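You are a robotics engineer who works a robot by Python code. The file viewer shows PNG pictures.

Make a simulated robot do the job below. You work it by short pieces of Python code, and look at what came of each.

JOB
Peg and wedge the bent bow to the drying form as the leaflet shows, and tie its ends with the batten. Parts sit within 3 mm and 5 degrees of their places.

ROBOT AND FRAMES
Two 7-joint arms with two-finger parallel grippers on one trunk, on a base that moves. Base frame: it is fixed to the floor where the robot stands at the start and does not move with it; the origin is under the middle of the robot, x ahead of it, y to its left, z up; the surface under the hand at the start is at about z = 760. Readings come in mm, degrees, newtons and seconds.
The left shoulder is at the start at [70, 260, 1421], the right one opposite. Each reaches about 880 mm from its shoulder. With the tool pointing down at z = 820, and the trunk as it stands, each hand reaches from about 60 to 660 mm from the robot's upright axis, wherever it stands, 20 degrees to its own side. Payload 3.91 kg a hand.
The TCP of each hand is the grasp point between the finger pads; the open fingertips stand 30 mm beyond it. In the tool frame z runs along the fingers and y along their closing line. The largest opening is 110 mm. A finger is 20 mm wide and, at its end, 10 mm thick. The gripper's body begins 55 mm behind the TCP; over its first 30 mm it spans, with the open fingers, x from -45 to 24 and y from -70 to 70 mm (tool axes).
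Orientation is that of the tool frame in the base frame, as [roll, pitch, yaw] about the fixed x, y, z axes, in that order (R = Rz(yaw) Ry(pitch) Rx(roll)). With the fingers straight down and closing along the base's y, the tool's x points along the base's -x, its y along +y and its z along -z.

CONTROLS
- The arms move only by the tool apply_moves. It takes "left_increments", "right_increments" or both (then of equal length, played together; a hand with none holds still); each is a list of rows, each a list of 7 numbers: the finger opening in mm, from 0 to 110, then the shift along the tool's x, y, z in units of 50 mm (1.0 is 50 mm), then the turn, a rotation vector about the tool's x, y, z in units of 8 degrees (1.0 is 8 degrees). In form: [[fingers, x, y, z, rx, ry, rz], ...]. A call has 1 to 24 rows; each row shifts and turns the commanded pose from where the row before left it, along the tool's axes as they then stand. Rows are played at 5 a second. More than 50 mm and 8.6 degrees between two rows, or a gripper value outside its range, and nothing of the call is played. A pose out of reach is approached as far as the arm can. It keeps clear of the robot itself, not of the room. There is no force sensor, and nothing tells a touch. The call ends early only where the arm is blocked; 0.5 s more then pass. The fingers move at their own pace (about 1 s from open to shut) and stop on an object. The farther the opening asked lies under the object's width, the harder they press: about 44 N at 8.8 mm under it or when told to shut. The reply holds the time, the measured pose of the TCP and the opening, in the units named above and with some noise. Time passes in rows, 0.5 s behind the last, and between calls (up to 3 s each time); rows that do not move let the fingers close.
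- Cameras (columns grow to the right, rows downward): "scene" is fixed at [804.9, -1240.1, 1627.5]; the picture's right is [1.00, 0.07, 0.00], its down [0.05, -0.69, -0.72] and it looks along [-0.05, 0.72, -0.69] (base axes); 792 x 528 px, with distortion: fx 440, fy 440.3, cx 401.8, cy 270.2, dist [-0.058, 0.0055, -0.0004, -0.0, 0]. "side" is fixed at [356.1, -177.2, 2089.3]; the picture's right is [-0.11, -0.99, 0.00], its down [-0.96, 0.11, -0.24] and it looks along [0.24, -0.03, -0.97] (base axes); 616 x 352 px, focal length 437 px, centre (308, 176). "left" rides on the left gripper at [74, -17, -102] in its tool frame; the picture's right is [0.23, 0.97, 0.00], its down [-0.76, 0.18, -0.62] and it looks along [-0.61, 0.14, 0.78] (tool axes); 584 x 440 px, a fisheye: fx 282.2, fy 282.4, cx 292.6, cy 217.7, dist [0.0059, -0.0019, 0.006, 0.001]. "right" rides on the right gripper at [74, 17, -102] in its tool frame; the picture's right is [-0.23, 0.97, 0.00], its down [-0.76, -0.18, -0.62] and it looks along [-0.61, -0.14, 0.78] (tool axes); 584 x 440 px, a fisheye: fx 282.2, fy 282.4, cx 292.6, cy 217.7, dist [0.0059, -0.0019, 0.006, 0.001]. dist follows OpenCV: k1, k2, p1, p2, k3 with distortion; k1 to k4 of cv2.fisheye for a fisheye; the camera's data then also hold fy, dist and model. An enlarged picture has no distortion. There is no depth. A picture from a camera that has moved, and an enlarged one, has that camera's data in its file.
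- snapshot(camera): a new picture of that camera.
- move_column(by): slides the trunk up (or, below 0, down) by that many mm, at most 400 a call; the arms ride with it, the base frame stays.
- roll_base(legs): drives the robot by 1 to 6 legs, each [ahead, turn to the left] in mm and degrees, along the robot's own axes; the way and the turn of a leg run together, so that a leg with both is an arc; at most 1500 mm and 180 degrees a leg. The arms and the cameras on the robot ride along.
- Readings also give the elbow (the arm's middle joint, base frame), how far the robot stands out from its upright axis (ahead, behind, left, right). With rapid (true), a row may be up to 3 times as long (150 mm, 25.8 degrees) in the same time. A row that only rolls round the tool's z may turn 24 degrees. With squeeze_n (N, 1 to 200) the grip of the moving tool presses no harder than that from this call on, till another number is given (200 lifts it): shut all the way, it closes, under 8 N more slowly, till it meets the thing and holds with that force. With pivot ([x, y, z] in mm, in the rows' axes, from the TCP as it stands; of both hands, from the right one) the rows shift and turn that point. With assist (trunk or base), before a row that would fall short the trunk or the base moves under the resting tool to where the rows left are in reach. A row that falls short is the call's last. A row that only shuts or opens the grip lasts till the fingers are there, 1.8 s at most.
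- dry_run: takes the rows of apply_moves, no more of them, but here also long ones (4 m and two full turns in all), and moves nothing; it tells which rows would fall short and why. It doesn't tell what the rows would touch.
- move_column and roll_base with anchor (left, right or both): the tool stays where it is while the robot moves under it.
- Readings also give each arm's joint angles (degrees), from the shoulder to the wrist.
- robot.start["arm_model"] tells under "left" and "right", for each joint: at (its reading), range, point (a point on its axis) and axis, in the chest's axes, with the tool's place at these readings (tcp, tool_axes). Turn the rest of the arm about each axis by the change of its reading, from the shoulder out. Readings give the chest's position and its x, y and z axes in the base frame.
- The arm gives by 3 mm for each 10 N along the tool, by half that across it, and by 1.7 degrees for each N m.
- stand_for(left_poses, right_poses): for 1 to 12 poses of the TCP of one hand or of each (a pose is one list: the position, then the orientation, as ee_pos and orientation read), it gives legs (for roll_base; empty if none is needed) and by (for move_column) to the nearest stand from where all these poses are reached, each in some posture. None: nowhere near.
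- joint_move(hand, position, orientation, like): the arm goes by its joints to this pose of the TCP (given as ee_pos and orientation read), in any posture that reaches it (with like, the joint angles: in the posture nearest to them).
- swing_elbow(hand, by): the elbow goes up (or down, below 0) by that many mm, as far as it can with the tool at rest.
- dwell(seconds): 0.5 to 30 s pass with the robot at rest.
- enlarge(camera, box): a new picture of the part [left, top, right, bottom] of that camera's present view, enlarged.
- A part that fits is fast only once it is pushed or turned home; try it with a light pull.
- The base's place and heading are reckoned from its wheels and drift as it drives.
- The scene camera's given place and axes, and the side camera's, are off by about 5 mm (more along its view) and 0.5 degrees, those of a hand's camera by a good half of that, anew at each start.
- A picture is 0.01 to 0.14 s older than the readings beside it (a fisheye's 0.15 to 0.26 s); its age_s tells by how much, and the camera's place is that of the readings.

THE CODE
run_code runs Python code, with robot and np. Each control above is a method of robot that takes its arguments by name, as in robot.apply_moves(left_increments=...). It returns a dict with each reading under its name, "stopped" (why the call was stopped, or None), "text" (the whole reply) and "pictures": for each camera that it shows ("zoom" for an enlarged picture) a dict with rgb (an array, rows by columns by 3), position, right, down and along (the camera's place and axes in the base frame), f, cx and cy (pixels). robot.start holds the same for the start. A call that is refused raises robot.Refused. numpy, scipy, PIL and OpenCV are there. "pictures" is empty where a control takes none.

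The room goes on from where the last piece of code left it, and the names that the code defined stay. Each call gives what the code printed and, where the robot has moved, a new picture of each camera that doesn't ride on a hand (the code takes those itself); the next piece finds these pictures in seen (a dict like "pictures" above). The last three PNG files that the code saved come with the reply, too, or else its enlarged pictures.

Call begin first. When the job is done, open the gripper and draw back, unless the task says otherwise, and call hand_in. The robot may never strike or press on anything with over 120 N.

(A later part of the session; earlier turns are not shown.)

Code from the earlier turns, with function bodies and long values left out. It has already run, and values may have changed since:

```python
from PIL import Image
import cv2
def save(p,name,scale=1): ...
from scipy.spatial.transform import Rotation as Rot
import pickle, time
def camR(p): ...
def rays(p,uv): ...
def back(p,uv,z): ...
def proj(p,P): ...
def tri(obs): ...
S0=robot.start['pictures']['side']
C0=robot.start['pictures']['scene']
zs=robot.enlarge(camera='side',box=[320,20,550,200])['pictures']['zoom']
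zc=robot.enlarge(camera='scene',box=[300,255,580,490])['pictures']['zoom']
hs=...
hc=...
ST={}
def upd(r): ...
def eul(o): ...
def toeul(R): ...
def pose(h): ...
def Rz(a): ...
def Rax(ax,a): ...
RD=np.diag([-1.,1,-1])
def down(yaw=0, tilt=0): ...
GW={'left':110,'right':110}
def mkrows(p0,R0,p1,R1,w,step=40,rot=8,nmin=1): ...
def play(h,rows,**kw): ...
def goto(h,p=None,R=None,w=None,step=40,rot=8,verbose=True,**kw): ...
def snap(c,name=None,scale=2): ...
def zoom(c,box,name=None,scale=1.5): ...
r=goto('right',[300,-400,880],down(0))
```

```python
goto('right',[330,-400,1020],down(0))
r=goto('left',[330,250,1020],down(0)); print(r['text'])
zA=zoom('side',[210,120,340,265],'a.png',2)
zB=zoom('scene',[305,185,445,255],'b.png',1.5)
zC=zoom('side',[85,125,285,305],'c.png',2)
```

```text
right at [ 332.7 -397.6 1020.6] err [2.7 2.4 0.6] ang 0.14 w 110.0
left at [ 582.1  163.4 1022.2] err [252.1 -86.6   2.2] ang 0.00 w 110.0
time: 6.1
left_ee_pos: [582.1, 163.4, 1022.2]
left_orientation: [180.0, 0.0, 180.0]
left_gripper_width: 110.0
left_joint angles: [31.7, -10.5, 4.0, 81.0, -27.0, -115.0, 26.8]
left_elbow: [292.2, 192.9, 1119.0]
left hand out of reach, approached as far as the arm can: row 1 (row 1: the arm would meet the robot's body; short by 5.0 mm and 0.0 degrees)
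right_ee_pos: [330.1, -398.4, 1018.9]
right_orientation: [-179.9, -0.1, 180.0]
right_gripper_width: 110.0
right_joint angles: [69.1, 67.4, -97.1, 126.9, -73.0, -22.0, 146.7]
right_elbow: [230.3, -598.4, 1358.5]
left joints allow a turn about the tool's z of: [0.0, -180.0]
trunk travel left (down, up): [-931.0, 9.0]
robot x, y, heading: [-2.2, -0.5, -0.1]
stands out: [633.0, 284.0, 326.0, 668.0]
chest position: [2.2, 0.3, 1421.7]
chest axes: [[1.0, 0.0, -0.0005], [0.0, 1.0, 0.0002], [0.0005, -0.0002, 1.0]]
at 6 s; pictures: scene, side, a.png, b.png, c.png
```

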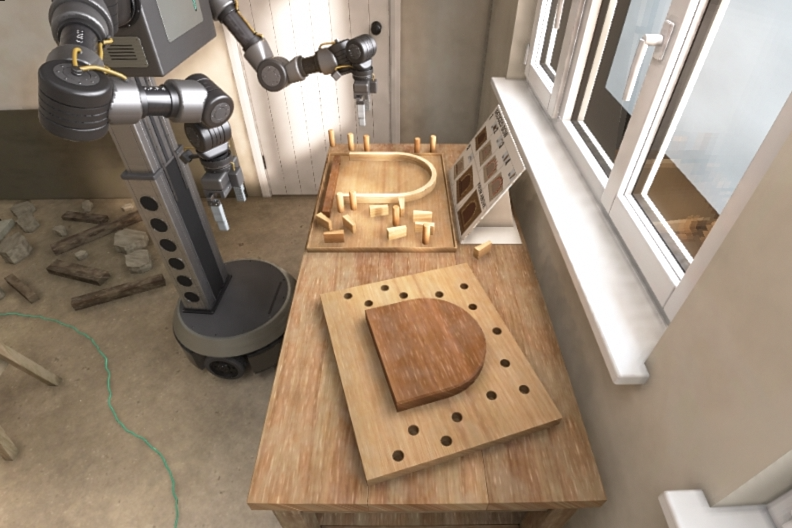

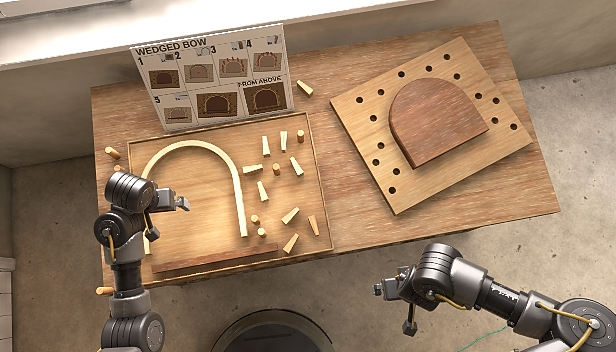

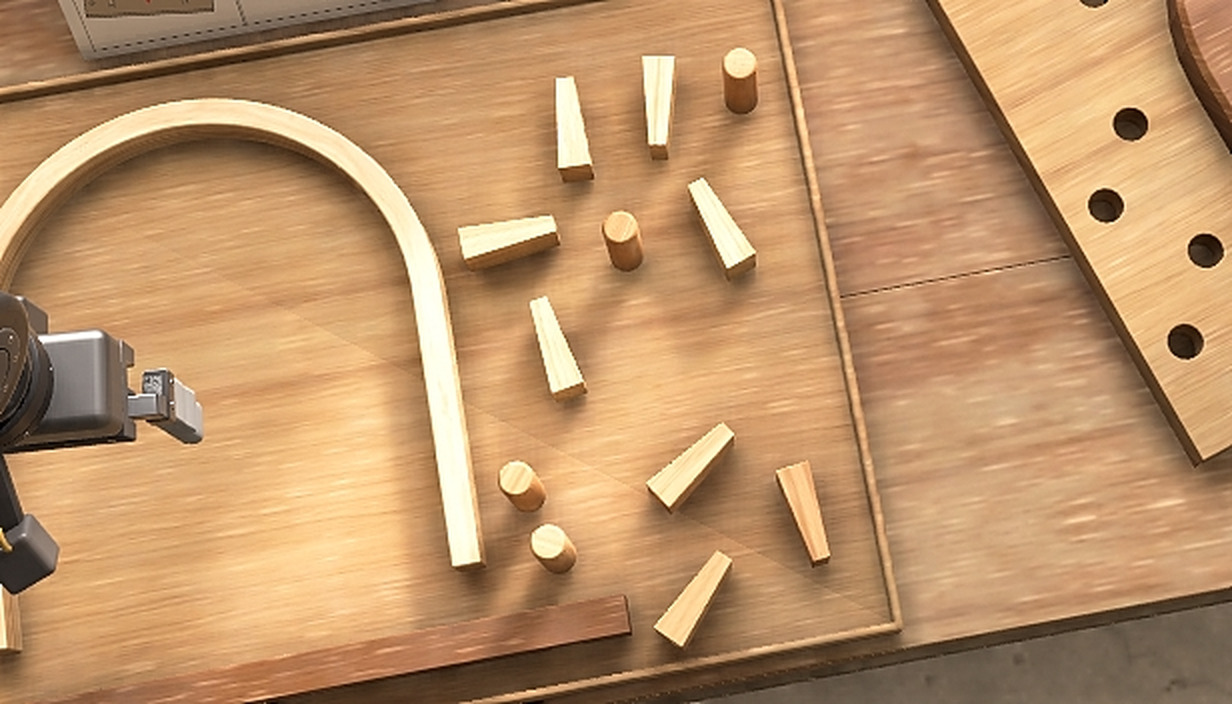

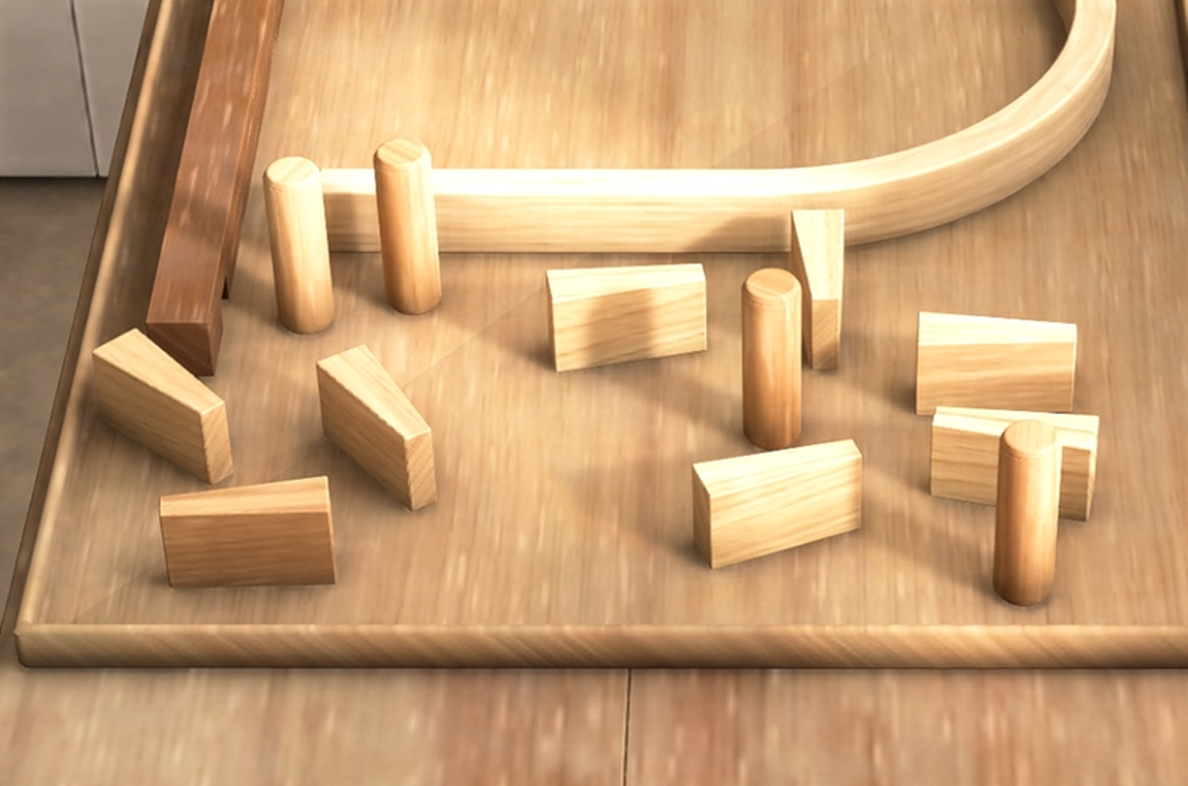

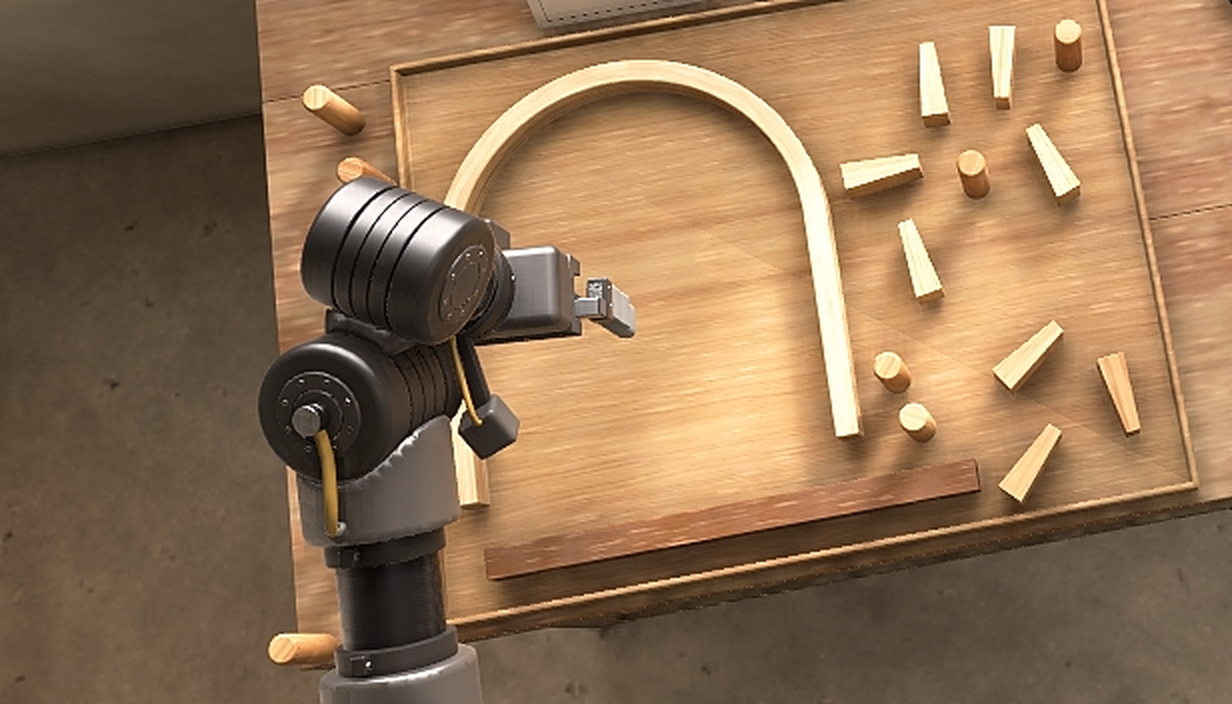

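```python
def T2(a,b,za=None,zb=None):
    X,e=tri([(zA,np.array(a)/2),(zB,np.array(b)/1.5)]); return X
# wedge near (560,345) in side
c=[T2((551,395),(546,270)),T2((585,386),(551,301)),T2((547,296),(705,284)),T2((529,300),(701,264))]
for x in c: print(x)
print([np.linalg.norm(c[i]-c[(i+1)%4]) for i in range(4)])
print('bottom',T2((587,393),(556,371)))
print('peg top',T2((620,226),(771,284)),T2((740,63),(1030,437)),T2((549,541),(292,170)))
print('batten',T2((626,595),(207,322)),T2((631,634),(146,321)))
print('wedge3', T2((777,469),(326,477)),T2((808,461),(329,501)),T2((830,559),(160,515)),T2((811,563),(160,496)))
AM=robot.start['arm_model']
def fk(h,q,full=False):
    m=AM[h]; T=np.eye(4); pts=[]
    for i in range(7):
        a=np.array(m['axis'][i]); p=np.array(m['point'][i]); R=Rax(a,q[i]-m['at'][i])
        pts.append(T[:3,:3]@p+T[:3,3])
        Ti=np.eye(4);Ti[:3,:3]=R;Ti[:3,3]=p-R@p; T=T@Ti
    P=T[:3,:3]@np.array(m['tcp'])+T[:3,3]; R=T[:3,:3]@np.array(m['tool_axes']).T
    return (P,R,np.array(pts)) if full else (P,R)
print(fk('right',ST['right_joint angles'])[0]+ST['chest position'],ST['right_ee_pos'])
for h in('left','right'):
    P,R,pts=fk(h,[0]*7,True); print(h,P,R,pts)
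print(fk('left',[68,45.7,79.3,86.6,83.6,-14.8,-128.6]))
```

```text
[618.19 -64.55 788.5 ]
[622.08 -85.94 789.17]
[680.99 -67.57 787.43]
[678.85 -56.34 788.93]
[np.float64(21.74466719410997), np.float64(61.726180884347905), np.float64(11.522604916261873), np.float64(61.22047421297399)]
bottom [623.21 -84.79 755.63]
peg top [ 710.81 -119.26  825.63] [ 808.33 -204.09  825.64] [522.4  -59.38 826.67]
batten [491.06 -98.97 782.53] [467.43 -99.74 782.37]
wedge3 [ 555.6  -199.56  790.69] [ 559.   -218.59  794.64] [ 498.58 -225.12  790.19] [ 496.87 -213.56  789.7 ]
[ 333.28 -397.58 1019.85] [330.1, -398.4, 1018.9]
left [  69.91  260.19 -877.96] [[-1. -0.  0.]
 [-0.  1. -0.]
 [-0. -0. -1.]] [[  69.7   188.      0.1 ]
 [  69.64  260.4     0.02]
 [  69.73  260.37 -113.43]
 [ 100.82  260.28 -378.36]
 [  69.84  260.18 -610.44]
 [  69.91  260.21 -687.96]
 [  69.91  260.2  -742.96]]
right [  69.94 -259.95 -877.81] [[-1. -0.  0.]
 [-0.  1. -0.]
 [-0. -0. -1.]] [[  69.7  -187.6     0.1 ]
 [  69.69 -259.9     0.1 ]
 [  69.72 -259.93 -113.45]
 [ 100.82 -259.98 -378.31]
 [  69.87 -259.97 -610.36]
 [  69.8  -260.02 -687.81]
 [  69.87 -259.98 -742.81]]
(array([  81.65,  829.63, -222.38]), array([[-0.12, -0.93, -0.36],
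       [-0.93, -0.03,  0.37],
       [-0.36,  0.37, -0.86]]))
at 6 s; pictures: none, as the robot has not moved
```

```python
from scipy.optimize import least_squares
print(fk('left',[68,45.7,-79.3,86.6,-83.6,-14.8,128.6]))
LIM=np.array(AM['left']['range'])
def ik(h,P,R,base,cz,q0=None,ntry=1,qpref=None):
    # base=(x,y,heading); returns q, pos err, margin, elbow
    Rb=Rz(base[2]); o=np.array([base[0],base[1],cz]); Pl=Rb.T@(np.array(P)-o); Rl=Rb.T@R
    mid=LIM.mean(1); half=(LIM[:,1]-LIM[:,0])/2
    def f(q):
        p,r=fk(h,q); return np.r_[(p-Pl),Rot.from_matrix(Rl.T@r).as_rotvec()*300,0.6*((q-mid)/half)**3]
    best=None
    for t in range(ntry):
        qi=np.array(q0 if q0 is not None else [68,45.7,-79.3,86.6,-60,-14.8,100],float)
        if t>0: qi=qi+np.random.randn(7)*np.array([20,20,30,20,30,30,90])
        qi=np.clip(qi,LIM[:,0]+1,LIM[:,1]-1)
        s=least_squares(f,qi,bounds=(LIM[:,0],LIM[:,1]),max_nfev=40)
        if best is None or s.cost<best.cost: best=s
    q=best.x; p,r,pts=fk(h,q,True)
    return q,np.linalg.norm(best.fun[:6]),np.min(half-abs(q-mid)),Rb@pts[3]+o
t=time.time()
print(ik('left',[400,300,1020],down(0),(0,0,0),1421,ntry=3),time.time()-t)
print(ik('left',[582,163,1022],down(0),(0,0,0),1421,ntry=3),time.time()-t)
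H0={'L1':(667,-484),'L2':(756,-452),'L3':(850,-441),'L4':(936,-480),'T':(991,-554),'R4':(1002,-648),'R3':(964,-734),'R2':(888,-789),'R1':(799,-824)}
# wedge axis headings (tangent), closing line along the tangent => hand yaw = outward normal heading (mod 180)
NH={'L1':110,'L2':110,'L3':80,'L4':50,'T':20,'R4':-10,'R3':-40,'R2':-70,'R1':-70}
for base,cz in [((165,-330,45),1200),((165,-400,30),1200),((175,-450,30),1250)]:
  print(base,cz)
  for k in H0:
    q,e,m,el=ik('right',[*H0[k],805],down(NH[k]),base,cz,ntry=2); print(k,q.round(0),round(e,1),round(m),el.round(0))
```

```text
(array([ 519.9 ,  368.33, -399.38]), array([[-1.,  0.,  0.],
       [ 0.,  1., -0.],
       [-0., -0., -1.]]))
(array([  83.43,   45.57, -112.79,  119.94,  -67.93,  -17.39,  161.9 ]), np.float64(0.003760925890394418), np.float64(10.10413562873427), array([ 351.88,  510.54, 1376.49])) 0.6516180038452148
(array([  83.02,   15.24, -106.43,   71.53,  -70.59,   -0.71,  147.15]), np.float64(0.024685981307468595), np.float64(13.409372298422426), array([ 438.86,  331.12, 1367.07])) 1.13441801071167
(165, -330, 45) 1200
L1 [ 47.  86. -81. 133. -66. -24.  66.] 0.0 11 [ 695. -698. 1165.]
L2 [ 69.  80. -96. 115. -67. -14.  57.] 0.0 17 [ 719. -663. 1164.]
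L3 [  78.   74. -102.   94.  -67.   -5.   74.] 0.0 17 [ 741. -625. 1167.]
L4 [  79.   69. -105.   68.  -66.    6.   85.] 0.0 18 [ 752. -596. 1163.]
T [  76.   63. -106.   36.  -67.   19.   93.] 0.0 17 [ 762. -559. 1144.]
R4 [  74.   61. -135.   21.  -50.   48.  127.] 0.0 12 [ 758. -559. 1124.]
R3 [  68.   70. -124.   22.  -54.   45.  145.] 0.0 20 [ 739. -613. 1126.]
R2 [ -47.  102.  -35.   62.  -10.   36. -151.] 0.0 19 [ 706. -685. 1224.]
R1 [ -27.  105.  -71.   78.    9.   26. -146.] 0.0 26 [ 691. -700. 1258.]
(165, -400, 30) 1200
L1 [  87.   49. -117.  121.  -65.  -17.   79.] 0.0 19 [ 721. -689. 1171.]
L2 [  88.   45. -115.  101.  -64.   -6.   65.] 0.0 20 [ 728. -659. 1176.]
L3 [  87.   39. -114.   76.  -64.    4.   78.] 0.0 20 [ 733. -619. 1171.]
L4 [  82.   32. -110.   41.  -69.   13.   82.] 0.0 15 [ 731. -576. 1144.]
T [  80.   26. -147.   18.  -49.   51.  118.] 2.6 0 [ 723. -549. 1115.]
R4 [  79.   33. -147.   16.  -46.   53.  141.] 10.6 0 [ 724. -602. 1110.]
R3 [  79.   44. -136.   21.  -55.   44.  155.] 0.0 11 [ 720. -664. 1125.]
R2 [ 61.  67. -69.  48. -78.  -4. 169.] 0.0 3 [ 661. -803. 1124.]
R1 [  9.  74. -10.  71. -84. -14. 172.] 10.6 0 [ 577. -880. 1096.]
(175, -450, 30) 1250
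L1 [  79.   40. -115.  113.  -63.  -20.   80.] 0.0 21 [ 735. -682. 1177.]
L2 [  80.   36. -112.   92.  -62.   -9.   65.] 0.0 22 [ 739. -657. 1183.]
L3 [  79.   30. -110.   66.  -63.    2.   77.] 0.0 21 [ 737. -618. 1177.]
L4 [  77.   21. -116.   28.  -64.   20.   84.] 0.0 20 [ 724. -560. 1154.]
T [  75.   21. -147.   16.  -43.   49.  126.] 8.3 0 [ 720. -572. 1132.]
R4 [  73.   29. -147.   14.  -40.   51.  150.] 10.2 0 [ 724. -624. 1128.]
R3 [  74.   40. -125.   21.  -56.   35.  156.] 0.0 16 [ 727. -690. 1146.]
R2 [ 48.  61. -53.  51. -77. -14. 172.] 0.0 0 [ 667. -836. 1128.]
R1 [  9.  64.  -6.  72. -84. -24. 172.] 17.9 0 [ 583. -906. 1088.]
at 6 s; pictures: none, as the robot has not moved
```

```python
zD=zoom('side',[375,70,505,185],'a.png',2)
zE=zoom('scene',[355,330,490,425],'b.png',1.5)
zF=zoom('scene',[310,140,442,215],'c.png',1.5)
```

```text
at 6 s; pictures: a.png, b.png, c.png
```

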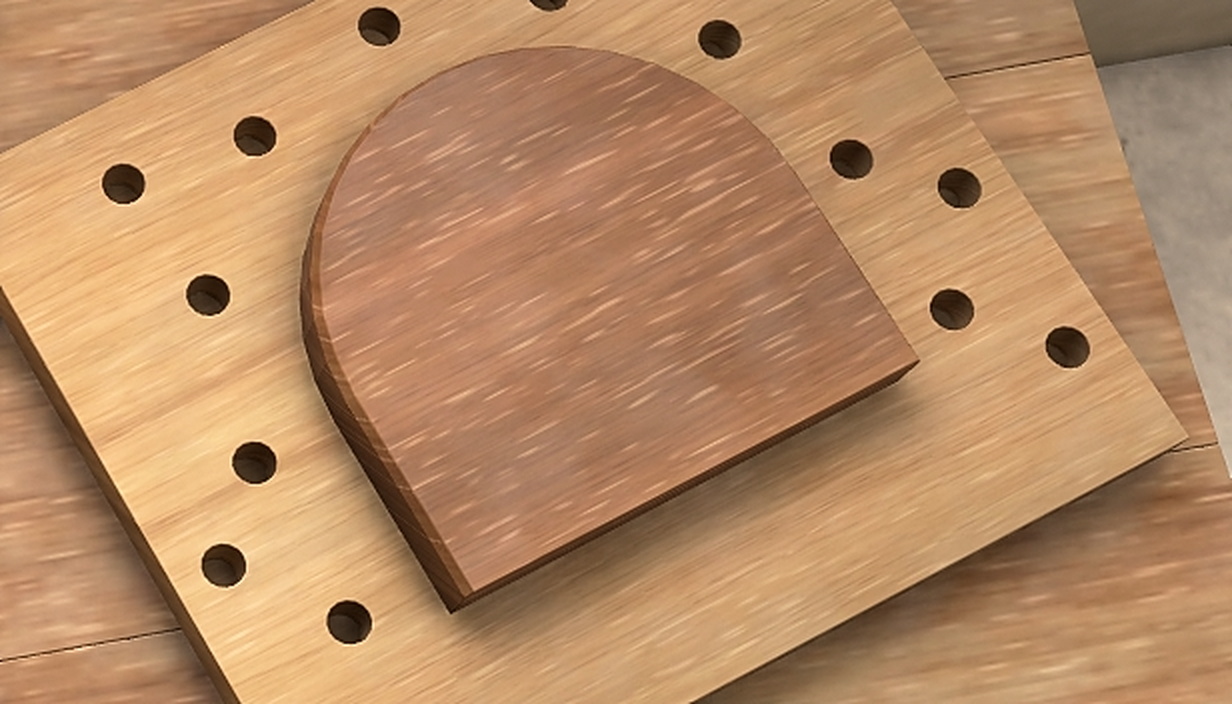

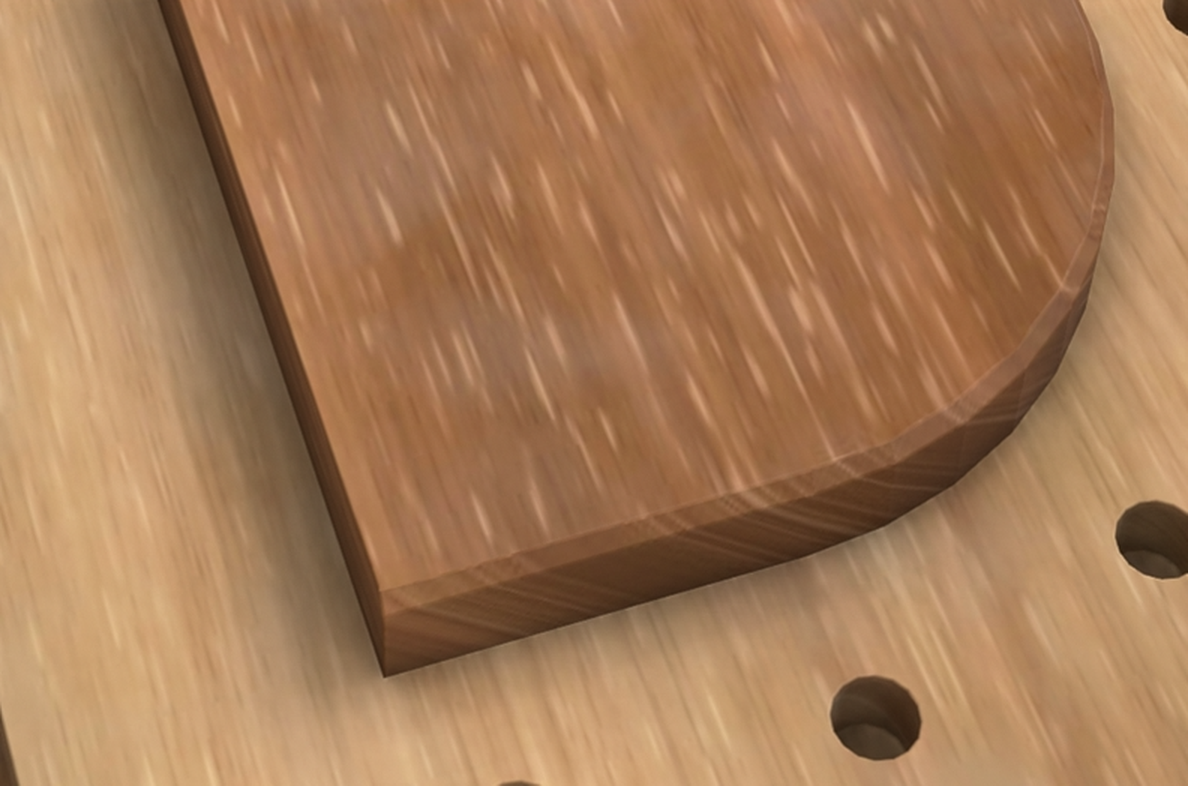

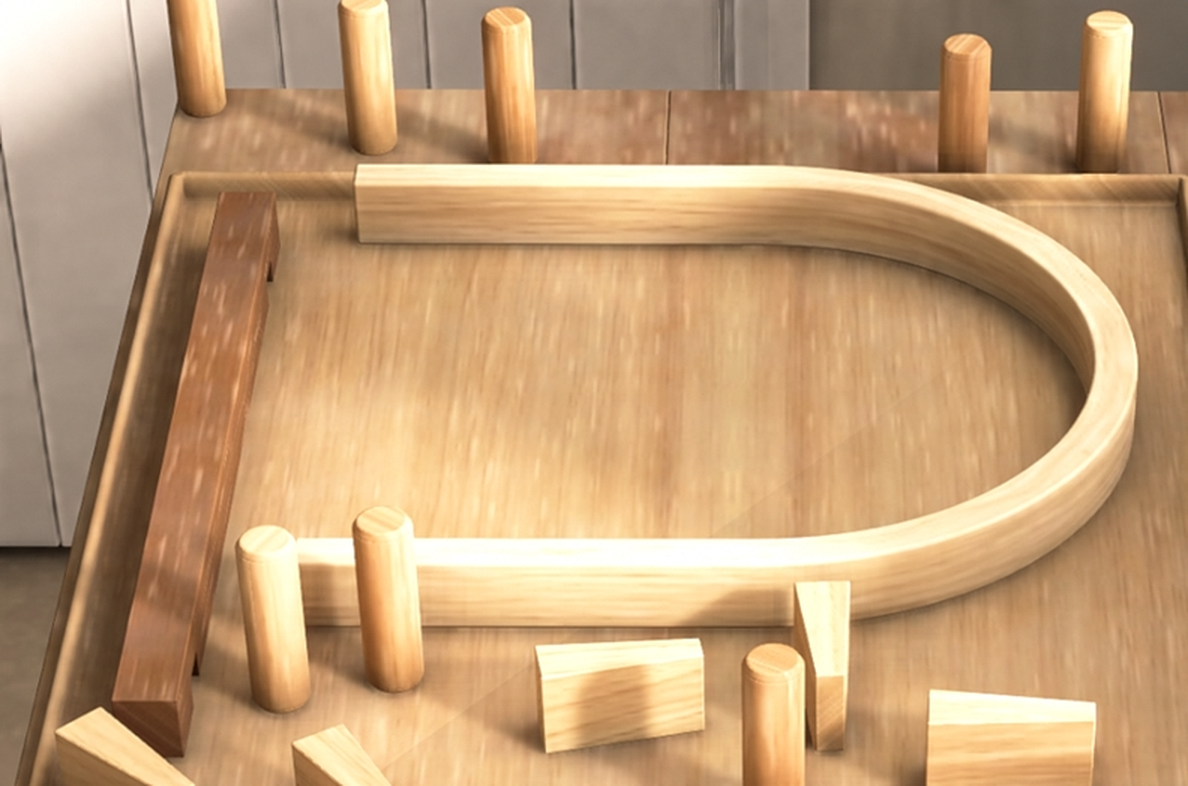

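```python
def vheight(p,uvb,uvt,zb):
    B=back(p,uvb,zb)[0]; zs=np.linspace(zb,zb+100,1001); e=np.linalg.norm(proj(p,np.c_[np.tile(B[:2],(1001,1)),zs])-uvt,axis=1); return B,zs[e.argmin()]-zb
print('block',vheight(zE,np.array([385,677])/1.5,np.array([384,592])/1.5,781), vheight(zE,np.array([385,677])/1.5,np.array([383,612])/1.5,781))
print('bow',vheight(zF,np.array([359,242])/1.5,np.array([354,186])/1.5,756))
print('wedge',vheight(zB,np.array([556,371])/1.5,np.array([551,301])/1.5,756),vheight(zB,np.array([711,568])/1.5,np.array([709,493])/1.5,756))
print('batten',vheight(zB,np.array([213,375])/1.5,np.array([207,322])/1.5,756))
print('block corners',back(zD,np.array([[451,613]])/2,781),back(zE,np.array([385,677])/1.5,781))
print('bow ends',back(zA,np.array([[452,567],[479,563]])/2,788),back(zC,np.array([[461,506],[483,503],[837,436],[858,433],[640,61],[640,81]])/2,788))
r=upd(robot.joint_move(hand='left',position=[400,300,1050],orientation=[180,0,180],like=[83,45,-112,120,-68,-17,150])); print(r['text'])
```

```text
block (array([ 764.66, -785.34,  781.  ]), np.float64(42.0)) (array([ 764.66, -785.34,  781.  ]), np.float64(32.39999999999998))
bow (array([499.39, 274.79, 756.  ]), np.float64(26.899999999999977))
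wedge (array([623.74, -84.99, 756.  ]), np.float64(33.200000000000045)) (array([ 694.34, -199.69,  756.  ]), np.float64(34.89999999999998))
batten (array([491.35, -96.46, 756.  ]), np.float64(25.100000000000023))
block corners [[ 665.58 -538.36  781.  ]] [[ 764.66 -785.34  781.  ]]
bow ends [[517.63   4.25 788.  ]
 [518.26 -12.33 788.  ]] [[497.05 287.76 788.  ]
 [497.47 271.29 788.  ]
 [518.43   3.32 788.  ]
 [518.95 -12.68 788.  ]
 [834.39 138.43 788.  ]
 [817.56 139.19 788.  ]]
time: 10.8
left_ee_pos: [400.6, 299.4, 1049.6]
left_orientation: [-179.9, 0.0, 179.8]
left_gripper_width: 110.0
left_joint angles: [91.6, 45.2, -118.1, 123.8, -66.4, -13.7, 165.3]
left_elbow: [357.7, 508.7, 1410.9]
right_ee_pos: [329.9, -398.2, 1019.1]
right_orientation: [-179.9, -0.1, 180.0]
right_gripper_width: 110.0
right_joint angles: [69.7, 67.5, -97.3, 127.2, -73.3, -21.7, 147.1]
right_elbow: [230.3, -598.4, 1358.5]
trunk travel left (down, up): [-931.0, 9.0]
robot x, y, heading: [-2.2, -0.5, -0.1]
stands out: [475.0, 284.0, 587.0, 668.0]
chest position: [0.3, 0.2, 1419.3]
chest axes: [[1.0, 0.0, -0.0002], [0.0, 1.0, 0.0001], [0.0002, -0.0001, 1.0]]
at 11 s; pictures: scene, side
```

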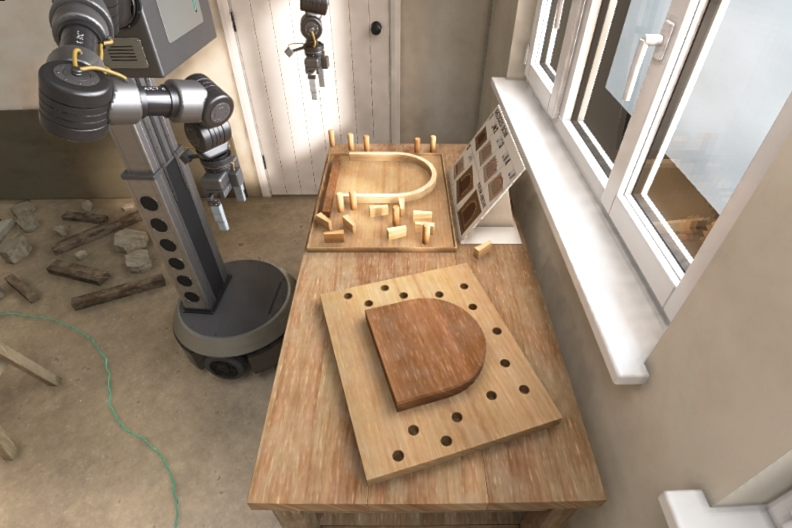

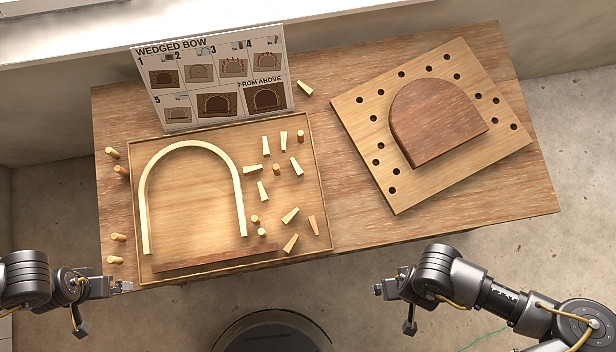

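```python
goto('right',[500,-370,1040],down(0))
goto('left',[520,330,1050],down(0))
r=upd(robot.roll_base(legs=[[115,0]])); print(r['text'])
r=upd(robot.move_column(by=-150,anchor='both')); print(r['text'])
```

```text
right at [ 500.9 -371.1 1039.9] err [ 0.9 -1.1 -0.1] ang 0.20 w 110.0
left at [ 519.8  328.6 1051.7] err [-0.2 -1.4  1.7] ang 0.47 w 110.0
time: 15.6
left_ee_pos: [637.0, 328.4, 1049.4]
left_orientation: [179.7, -0.4, -179.6]
left_gripper_width: 110.0
left_joint angles: [93.7, 39.8, -118.7, 96.2, -63.9, 0.1, 146.0]
left_elbow: [491.2, 480.9, 1420.6]
right_ee_pos: [614.9, -368.8, 1040.9]
right_orientation: [179.8, 0.0, 180.0]
right_gripper_width: 110.0
right_joint angles: [83.9, 49.0, -103.6, 97.3, -72.1, -6.3, 137.8]
right_elbow: [459.0, -527.6, 1381.6]
trunk travel left (down, up): [-928.0, 12.0]
robot x, y, heading: [117.1, -4.1, 0.3]
stands out: [578.0, 284.0, 563.0, 602.0]
chest position: [116.4, -0.9, 1416.6]
chest axes: [[1.0, 0.0011, -0.0011], [-0.0011, 1.0, 0.0001], [0.0011, -0.0001, 1.0]]
time: 18.5
left_ee_pos: [633.9, 328.3, 1051.2]
left_orientation: [179.7, -0.3, -179.6]
left_gripper_width: 110.0
left_joint angles: [110.9, 41.9, -114.3, 103.1, -77.2, 12.7, 149.6]
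left_elbow: [469.2, 493.2, 1360.3]
right_ee_pos: [614.0, -370.6, 1042.2]
right_orientation: [179.8, 0.1, 180.0]
right_gripper_width: 110.0
right_joint angles: [105.2, 50.5, -105.5, 105.7, -83.6, 8.2, 144.4]
right_elbow: [442.3, -531.5, 1328.9]
trunk travel left (down, up): [-778.0, 162.0]
robot x, y, heading: [116.7, -4.1, 0.3]
stands out: [574.0, 284.0, 571.0, 609.0]
chest position: [113.7, -0.3, 1267.9]
chest axes: [[1.0, 0.0011, -0.0003], [-0.0011, 1.0, 0.0], [0.0003, 0.0, 1.0]]
at 18 s; pictures: scene, side
```

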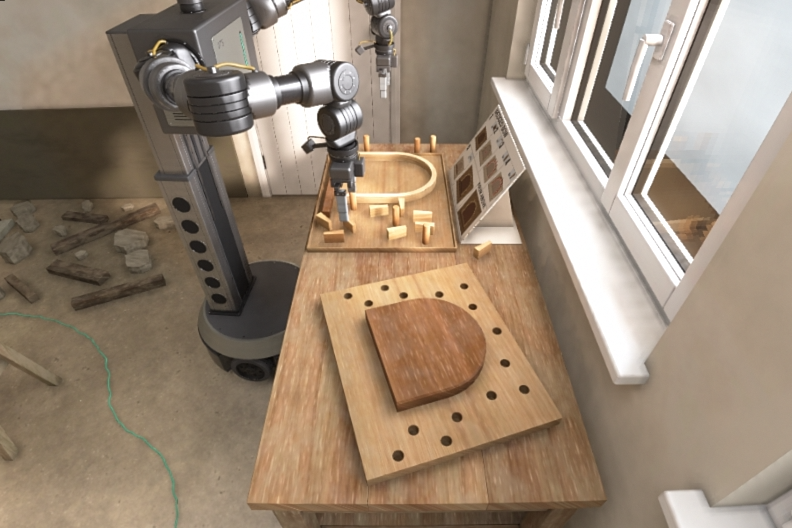

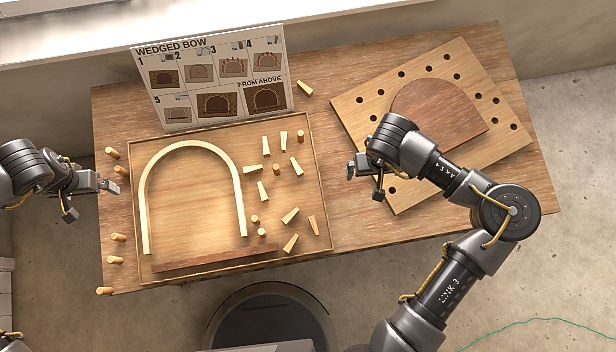

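```python
def dry(h,p,R):
    p0,R0=pose(h); r=robot.dry_run(**{h+'_increments':mkrows(p0,R0,np.array(p,float),R,GW[h],step=100,rot=20)}); print(r['text'])
dry('right',[810,-130,940],down(8,25))
r=goto('right',[810,-130,940],down(8,25)); print(r['text'])
upd(robot.dwell(seconds=1))
pr=snap('right','a.png')
```

```text
every row is in reach
right at [ 809.5 -127.   940.2] err [-0.5  3.   0.2] ang 0.17 w 110.0
time: 20.8
left_ee_pos: [633.7, 328.3, 1051.1]
left_orientation: [179.7, -0.3, -179.6]
left_gripper_width: 110.0
left_joint angles: [109.9, 41.9, -114.5, 103.0, -76.4, 11.8, 149.6]
left_elbow: [469.3, 491.2, 1366.5]
right_ee_pos: [809.5, -127.0, 940.2]
right_orientation: [-179.9, 25.0, -172.1]
right_gripper_width: 110.0
right_joint angles: [88.9, 12.8, -109.8, 68.9, -54.6, -12.9, 138.5]
right_elbow: [560.0, -318.4, 1258.6]
right joints allow a turn about the tool's z of: [240.0, -330.0]
trunk travel left (down, up): [-778.0, 162.0]
robot x, y, heading: [116.7, -4.1, 0.3]
stands out: [724.0, 284.0, 571.0, 396.0]
chest position: [115.2, 0.1, 1275.8]
chest axes: [[1.0, 0.001, 0.0], [-0.001, 1.0, 0.0], [0.0, 0.0, 1.0]]
at 22 s; pictures: scene, side, a.png
```

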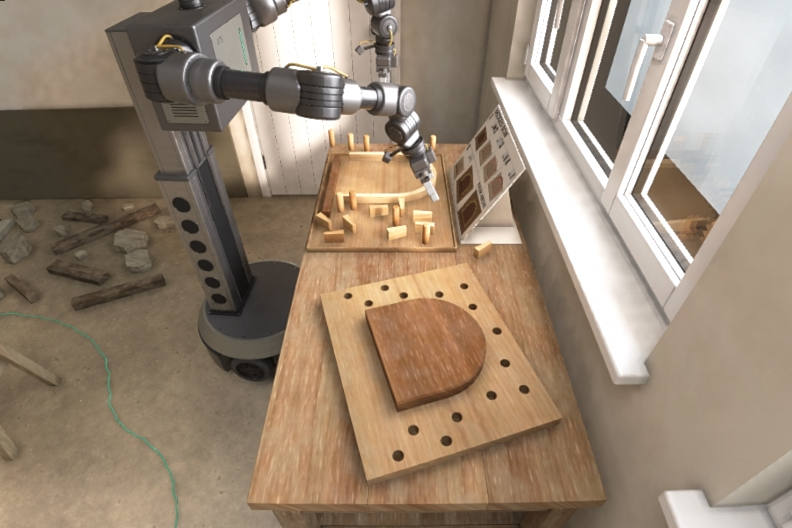

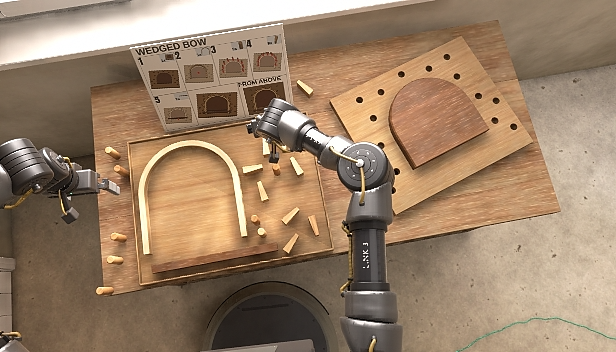

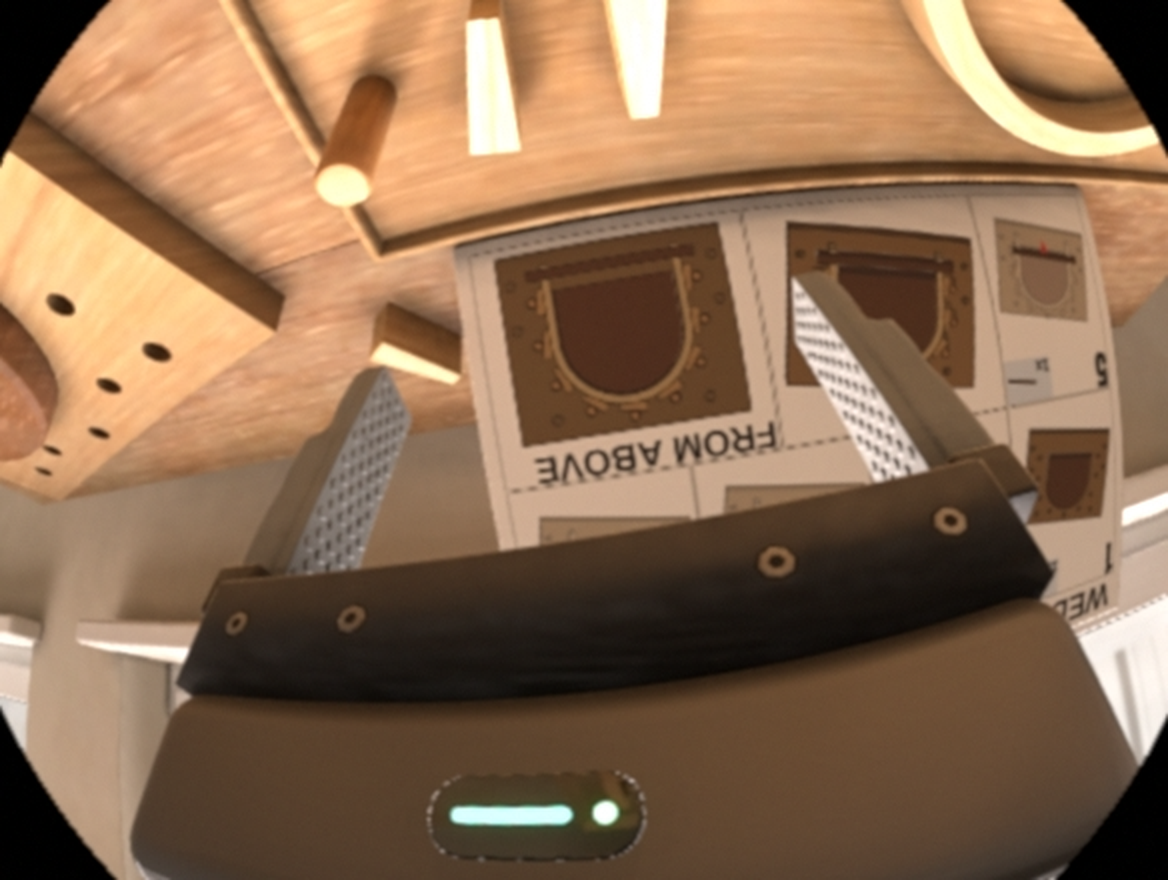

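```python
zL=zoom('right',[240,105,385,230],'a.png',2)
print({a:b for a,b in zL.items() if a!='rgb'},zL['rgb'].shape)
print({a:b for a,b in pr.items() if a!='rgb'})
```

```text
{'position': array([ 698.7, -126.3, 1001.1]), 'right': array([0.07, 0.99, 0.09]), 'down': array([ 0.45, -0.12,  0.89]), 'along': array([ 0.89, -0.02, -0.45]), 'f': 1045.9, 'cx': 207.9, 'cy': 497.3, 'age_s': 0.196} (584, 584, 3)
{'position': array([ 698.7, -126.3, 1001.1]), 'right': array([0.07, 0.99, 0.09]), 'down': array([ 0.45, -0.12,  0.89]), 'along': array([ 0.89, -0.02, -0.45]), 'f': 282.2, 'cx': 292.6, 'cy': 217.7, 'fy': 282.4, 'dist': array([ 0.01, -0.  ,  0.01,  0.  ]), 'model': 'fisheye', 'age_s': 0.196}
at 22 s; pictures: a.png
```

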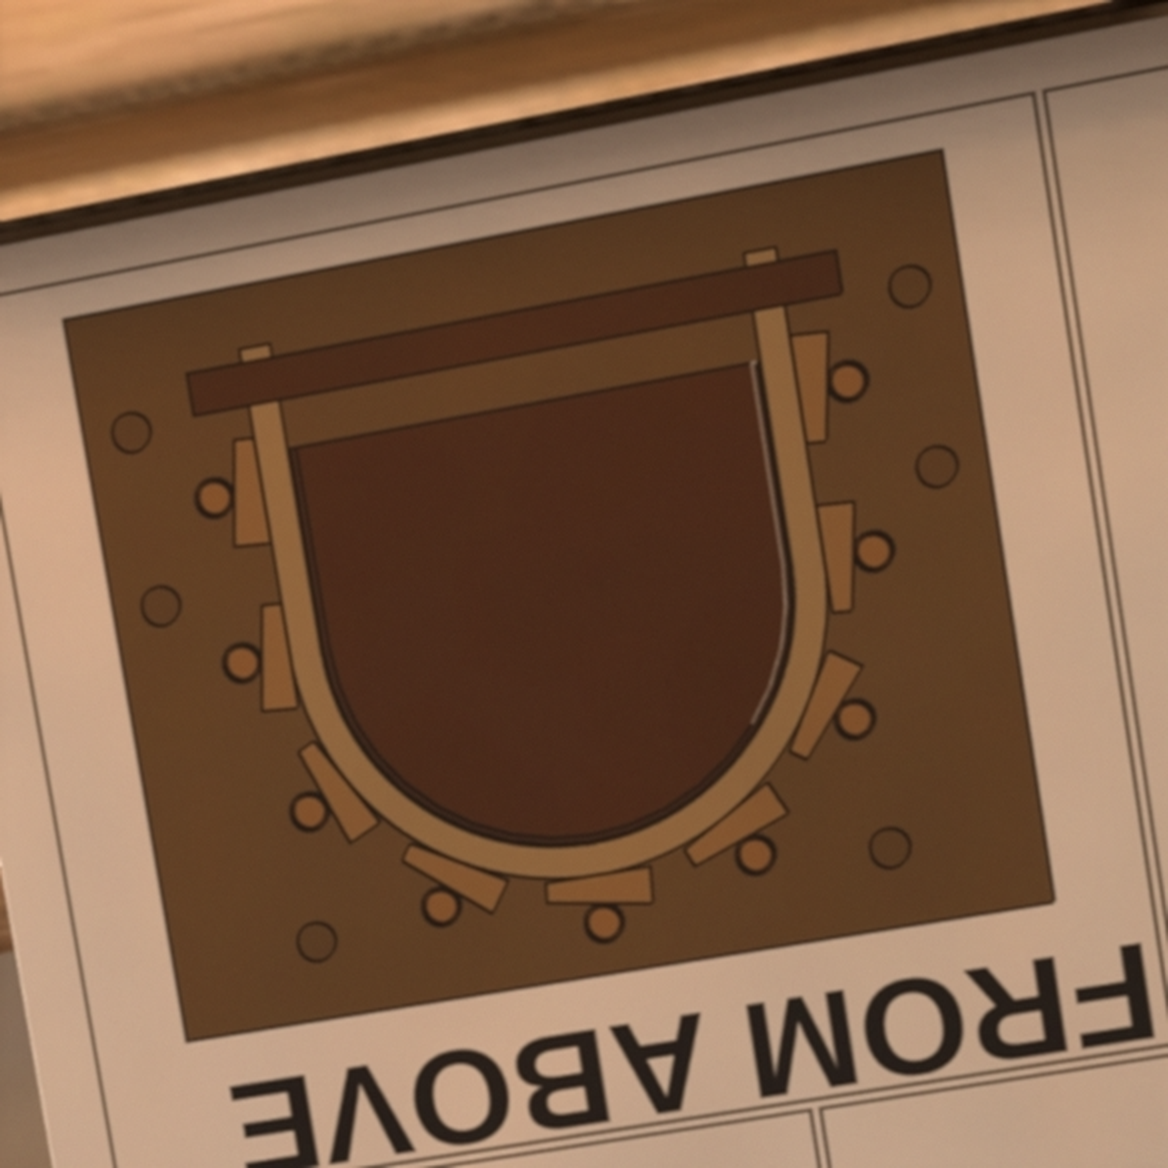

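```python
from PIL import ImageDraw
src=np.array([[943,149],[63,319],[187,1042],[1055,901]],np.float32)/2-0.25  # BL,BR,TR,TL of the drawing
W,Hh=501,416; sc=2.8
dst=np.array([[10,10+Hh],[10+W,10+Hh],[10+W,10],[10,10]],np.float32)*sc
Hm=cv2.getPerspectiveTransform(src,dst)
imgs=[zL['rgb'].astype(float)]+[zoom('right',[240,105,385,230])['rgb'].astype(float) for i in range(3)]
im=np.mean(imgs,0); im=np.clip((im-30)*1.8,0,255).astype(np.uint8)
rect=cv2.warpPerspective(im,Hm,(int((W+20)*sc),int((Hh+20)*sc)),flags=cv2.INTER_CUBIC)
Image.fromarray(rect).save('a.png')
```

```text
at 22 s; pictures: a.png
```

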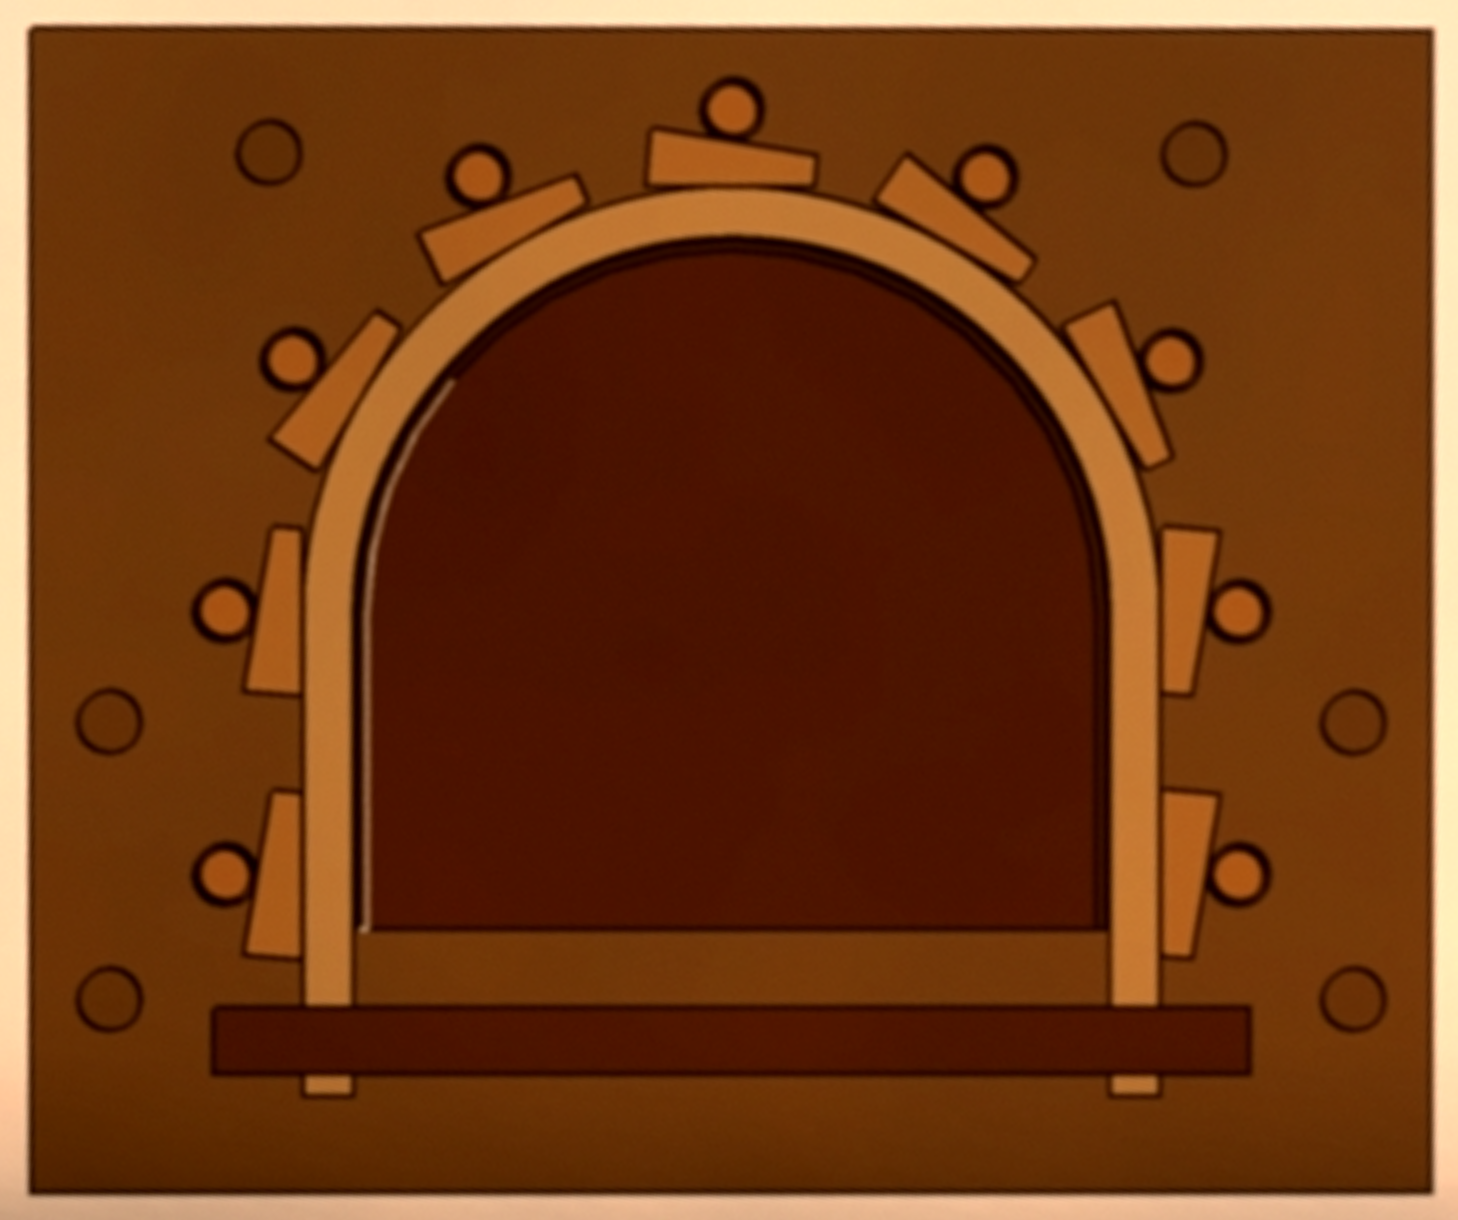

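```python
TR={'w1':(830,-130),'w2':(950,-255),'w3':(490,-140),'w4':(530,-215),'p1':(522,-60),'p2':(808,-204)}
for base,cz in [((175,-480,45),1260),((175,-520,60),1260),((180,-620,93),1260)]:
  print(base,cz)
  for k in H0:
    out=[]
    for fl in (0,180):
        q,e,m,el=ik('right',[*H0[k],815],down(NH[k]+fl),base,cz,ntry=3); out.append('%s e%.0f m%.0f ez%.0f'%(q.round(0).astype(int),e,m,el[2]))
    print(k,*out,sep=' | ')
  for k in TR:
        q,e,m,el=ik('right',[*TR[k],790],down(60),base,cz,ntry=2); print(k,'%s e%.0f m%.0f ez%.0f'%(q.round(0).astype(int),e,m,el[2]))
print('wall',back(S0,[[12,168],[10,260]],0),back(C0,[[265,197],[150,197],[60,198]],0))
print('debris',back(C0,[[165,280],[148,240],[56,380],[110,390],[170,470]],0))
```

```text
(175, -480, 45) 1260
L1 | [  73   56 -111  122  -64  -26   86] e0 m20 ez1180 | [  71   57 -108  122  -66  -26  -94] e0 m18 ez1174
L2 | [  75   55 -108  104  -63  -15   72] e0 m21 ez1190 | [  76   55 -109  104  -62  -15 -108] e0 m22 ez1192
L3 | [  76   52 -105   81  -63   -5   85] e0 m21 ez1189 | [  22    7   28   88  -13 -111  129] e0 m4 ez924
L4 | [  75   50 -104   58  -63    5   95] e0 m21 ez1184 | [  76   50 -106   58  -62    6  -84] e0 m22 ez1187
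T | [  73   48 -106   35  -63   16  107] e0 m21 ez1171 | [  74   48 -110   36  -61   18  -70] e0 m23 ez1175
R4 | [  69   53 -106   27  -63   22  126] e0 m21 ez1164 | [  72   54 -113   31  -59   25  -48] e0 m25 ez1172
R3 | [ 53  69 -74  43 -68   5 149] e0 m16 ez1168 | [ 64  70 -97  48 -60  13 -23] e0 m24 ez1186
R2 | [ -6  66  13  62 -84 -24 172] e1 m0 ez1110 | [ 34  85 -70  73 -54   6  14] e0 m30 ez1215
R1 | [   2   19   67   95   13 -114   35] e0 m1 ez911 | [ 20  97 -77  94 -33   3  25] e0 m50 ez1275
w1 [  75   -3 -147   17  -44   42  124] e27 m0 ez1136
w2 [  74   11 -147   16  -40   45  112] e30 m0 ez1131
w3 [  71   -5 -104   73  -72  -14  153] e0 m12 ez1131
w4 [  73    8 -108   91  -70  -17  158] e0 m14 ez1140
p1 [ 69 -18 -98  32 -72  -9 125] e0 m5 ez1131
p2 [  74   11 -108   34  -65    8  103] e0 m19 ez1149
(175, -520, 60) 1260
L1 | [ 59  71 -99 128 -63 -31  90] e0 m16 ez1178 | [  -9   -6   35  128    0 -115   94] e14 m0 ez883
L2 | [ 63  72 -96 111 -62 -19  75] e0 m22 ez1191 | [   3    2   37  113    0 -115   93] e13 m0 ez884
L3 | [ 66  70 -96  91 -62  -8  89] e0 m22 ez1195 | [  69   70 -100   91  -60   -7  -91] e0 m24 ez1200
L4 | [ 65  70 -94  70 -61   1 101] e0 m23 ez1193 | [ 68  70 -99  71 -60   3 -78] e0 m24 ez1198
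T | [ 60  72 -90  53 -61   9 114] e0 m23 ez1186 | [ 63  72 -95  54 -60  11 -65] e0 m24 ez1190
R4 | [ 45  77 -76  47 -61  13 132] e0 m23 ez1183 | [ 52  77 -89  49 -57  16 -44] e0 m27 ez1192
R3 | [-25  86 -16  61 -51  15 166] e0 m6 ez1213 | [ 12  89 -61  63 -43  19  -8] e0 m41 ez1228
R2 | [-42  57  51  68 -84 -23 172] e2 m0 ez1109 | [ 10  99 -85  83 -16  15  37] e0 m48 ez1287
R1 | [-55  44  61  85 -84 -23 172] e15 m0 ez1100 | [  15  103 -104   98   -1    5   37] e0 m43 ez1311
w1 [  75   12 -144   22  -45   41  126] e0 m3 ez1141
w2 [  72   25 -147   16  -38   49  115] e0 m0 ez1127
w3 [  73    9 -106   82  -69  -14  163] e0 m9 ez1143
w4 [  11    4  -27  103   22 -113    6] e0 m2 ez894
p1 [ 70   1 -94  50 -74 -13 138] e0 m10 ez1126
p2 [  73   34 -103   56  -64    1  114] e0 m20 ez1159
(180, -620, 93) 1260
L1 | [ -3  97 -76 131 -14 -33  82] e0 m13 ez1276 | [ -3  97 -75 131 -14 -33 -98] e0 m13 ez1276
L2 | [  0 101 -74 117 -16 -14  80] e0 m27 ez1303 | [  -1  101  -73  117  -16  -14 -100] e0 m27 ez1304
L3 | [ 17 101 -86  99 -21   2 103] e0 m45 ez1298 | [  0 101 -74  99 -16   3 -74] e0 m45 ez1304
L4 | [  7  99 -88  81 -10  18 130] e0 m42 ez1288 | [ -5  99 -80  81  -6  18 -47] e0 m48 ez1289
T | [   3   94 -105   66   14   28  168] e0 m4 ez1258 | [  38   96 -130   66    3   29  -20] e0 m17 ez1261
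R4 | [ 107  118 -143   46  -56   19  131] e0 m4 ez1190 | [ -28   84 -106   49   49   24   40] e0 m35 ez1204
R3 | [ -41   79 -108   51   60   12 -111] e0 m24 ez1188 | [ -42   79 -106   51   60   12   69] e0 m24 ez1189
R2 | [  84  135 -147   76  -30   17 -159] e0 m0 ez1262 | [ -40   78 -115   68   64    0   85] e0 m20 ez1185
R1 | [ -38   75 -121   84   68  -10 -111] e0 m16 ez1170 | [ -43   75 -114   84   66   -8   68] e0 m18 ez1178
w1 [ 64  58 -95  42 -61  10 110] e0 m23 ez1160
w2 [ 55  68 -97  33 -55  25  97] e0 m29 ez1159
w3 [ 65  46 -93  95 -70 -19 170] e0 m2 ez1137
w4 [ 60  56 -93 109 -68 -24 172] e0 m0 ez1142
p1 [ 65  40 -87  72 -72 -13 152] e0 m12 ez1134
p2 [ 53  73 -83  71 -59  -1 120] e0 m25 ez1177
wall [[1078.19 1217.36    0.  ]
 [ 625.92 1202.32    0.  ]] [[ -248.9   1092.22     0.  ]
 [-1027.62  1051.       0.  ]
 [-1664.03  1010.01     0.  ]]
debris [[-561.82  300.7     0.  ]
 [-819.55  617.15    0.  ]
 [-775.68 -336.88    0.  ]
 [-502.51 -361.58    0.  ]
 [ -93.86 -665.21    0.  ]]
at 22 s; pictures: none, as the robot has not moved
```

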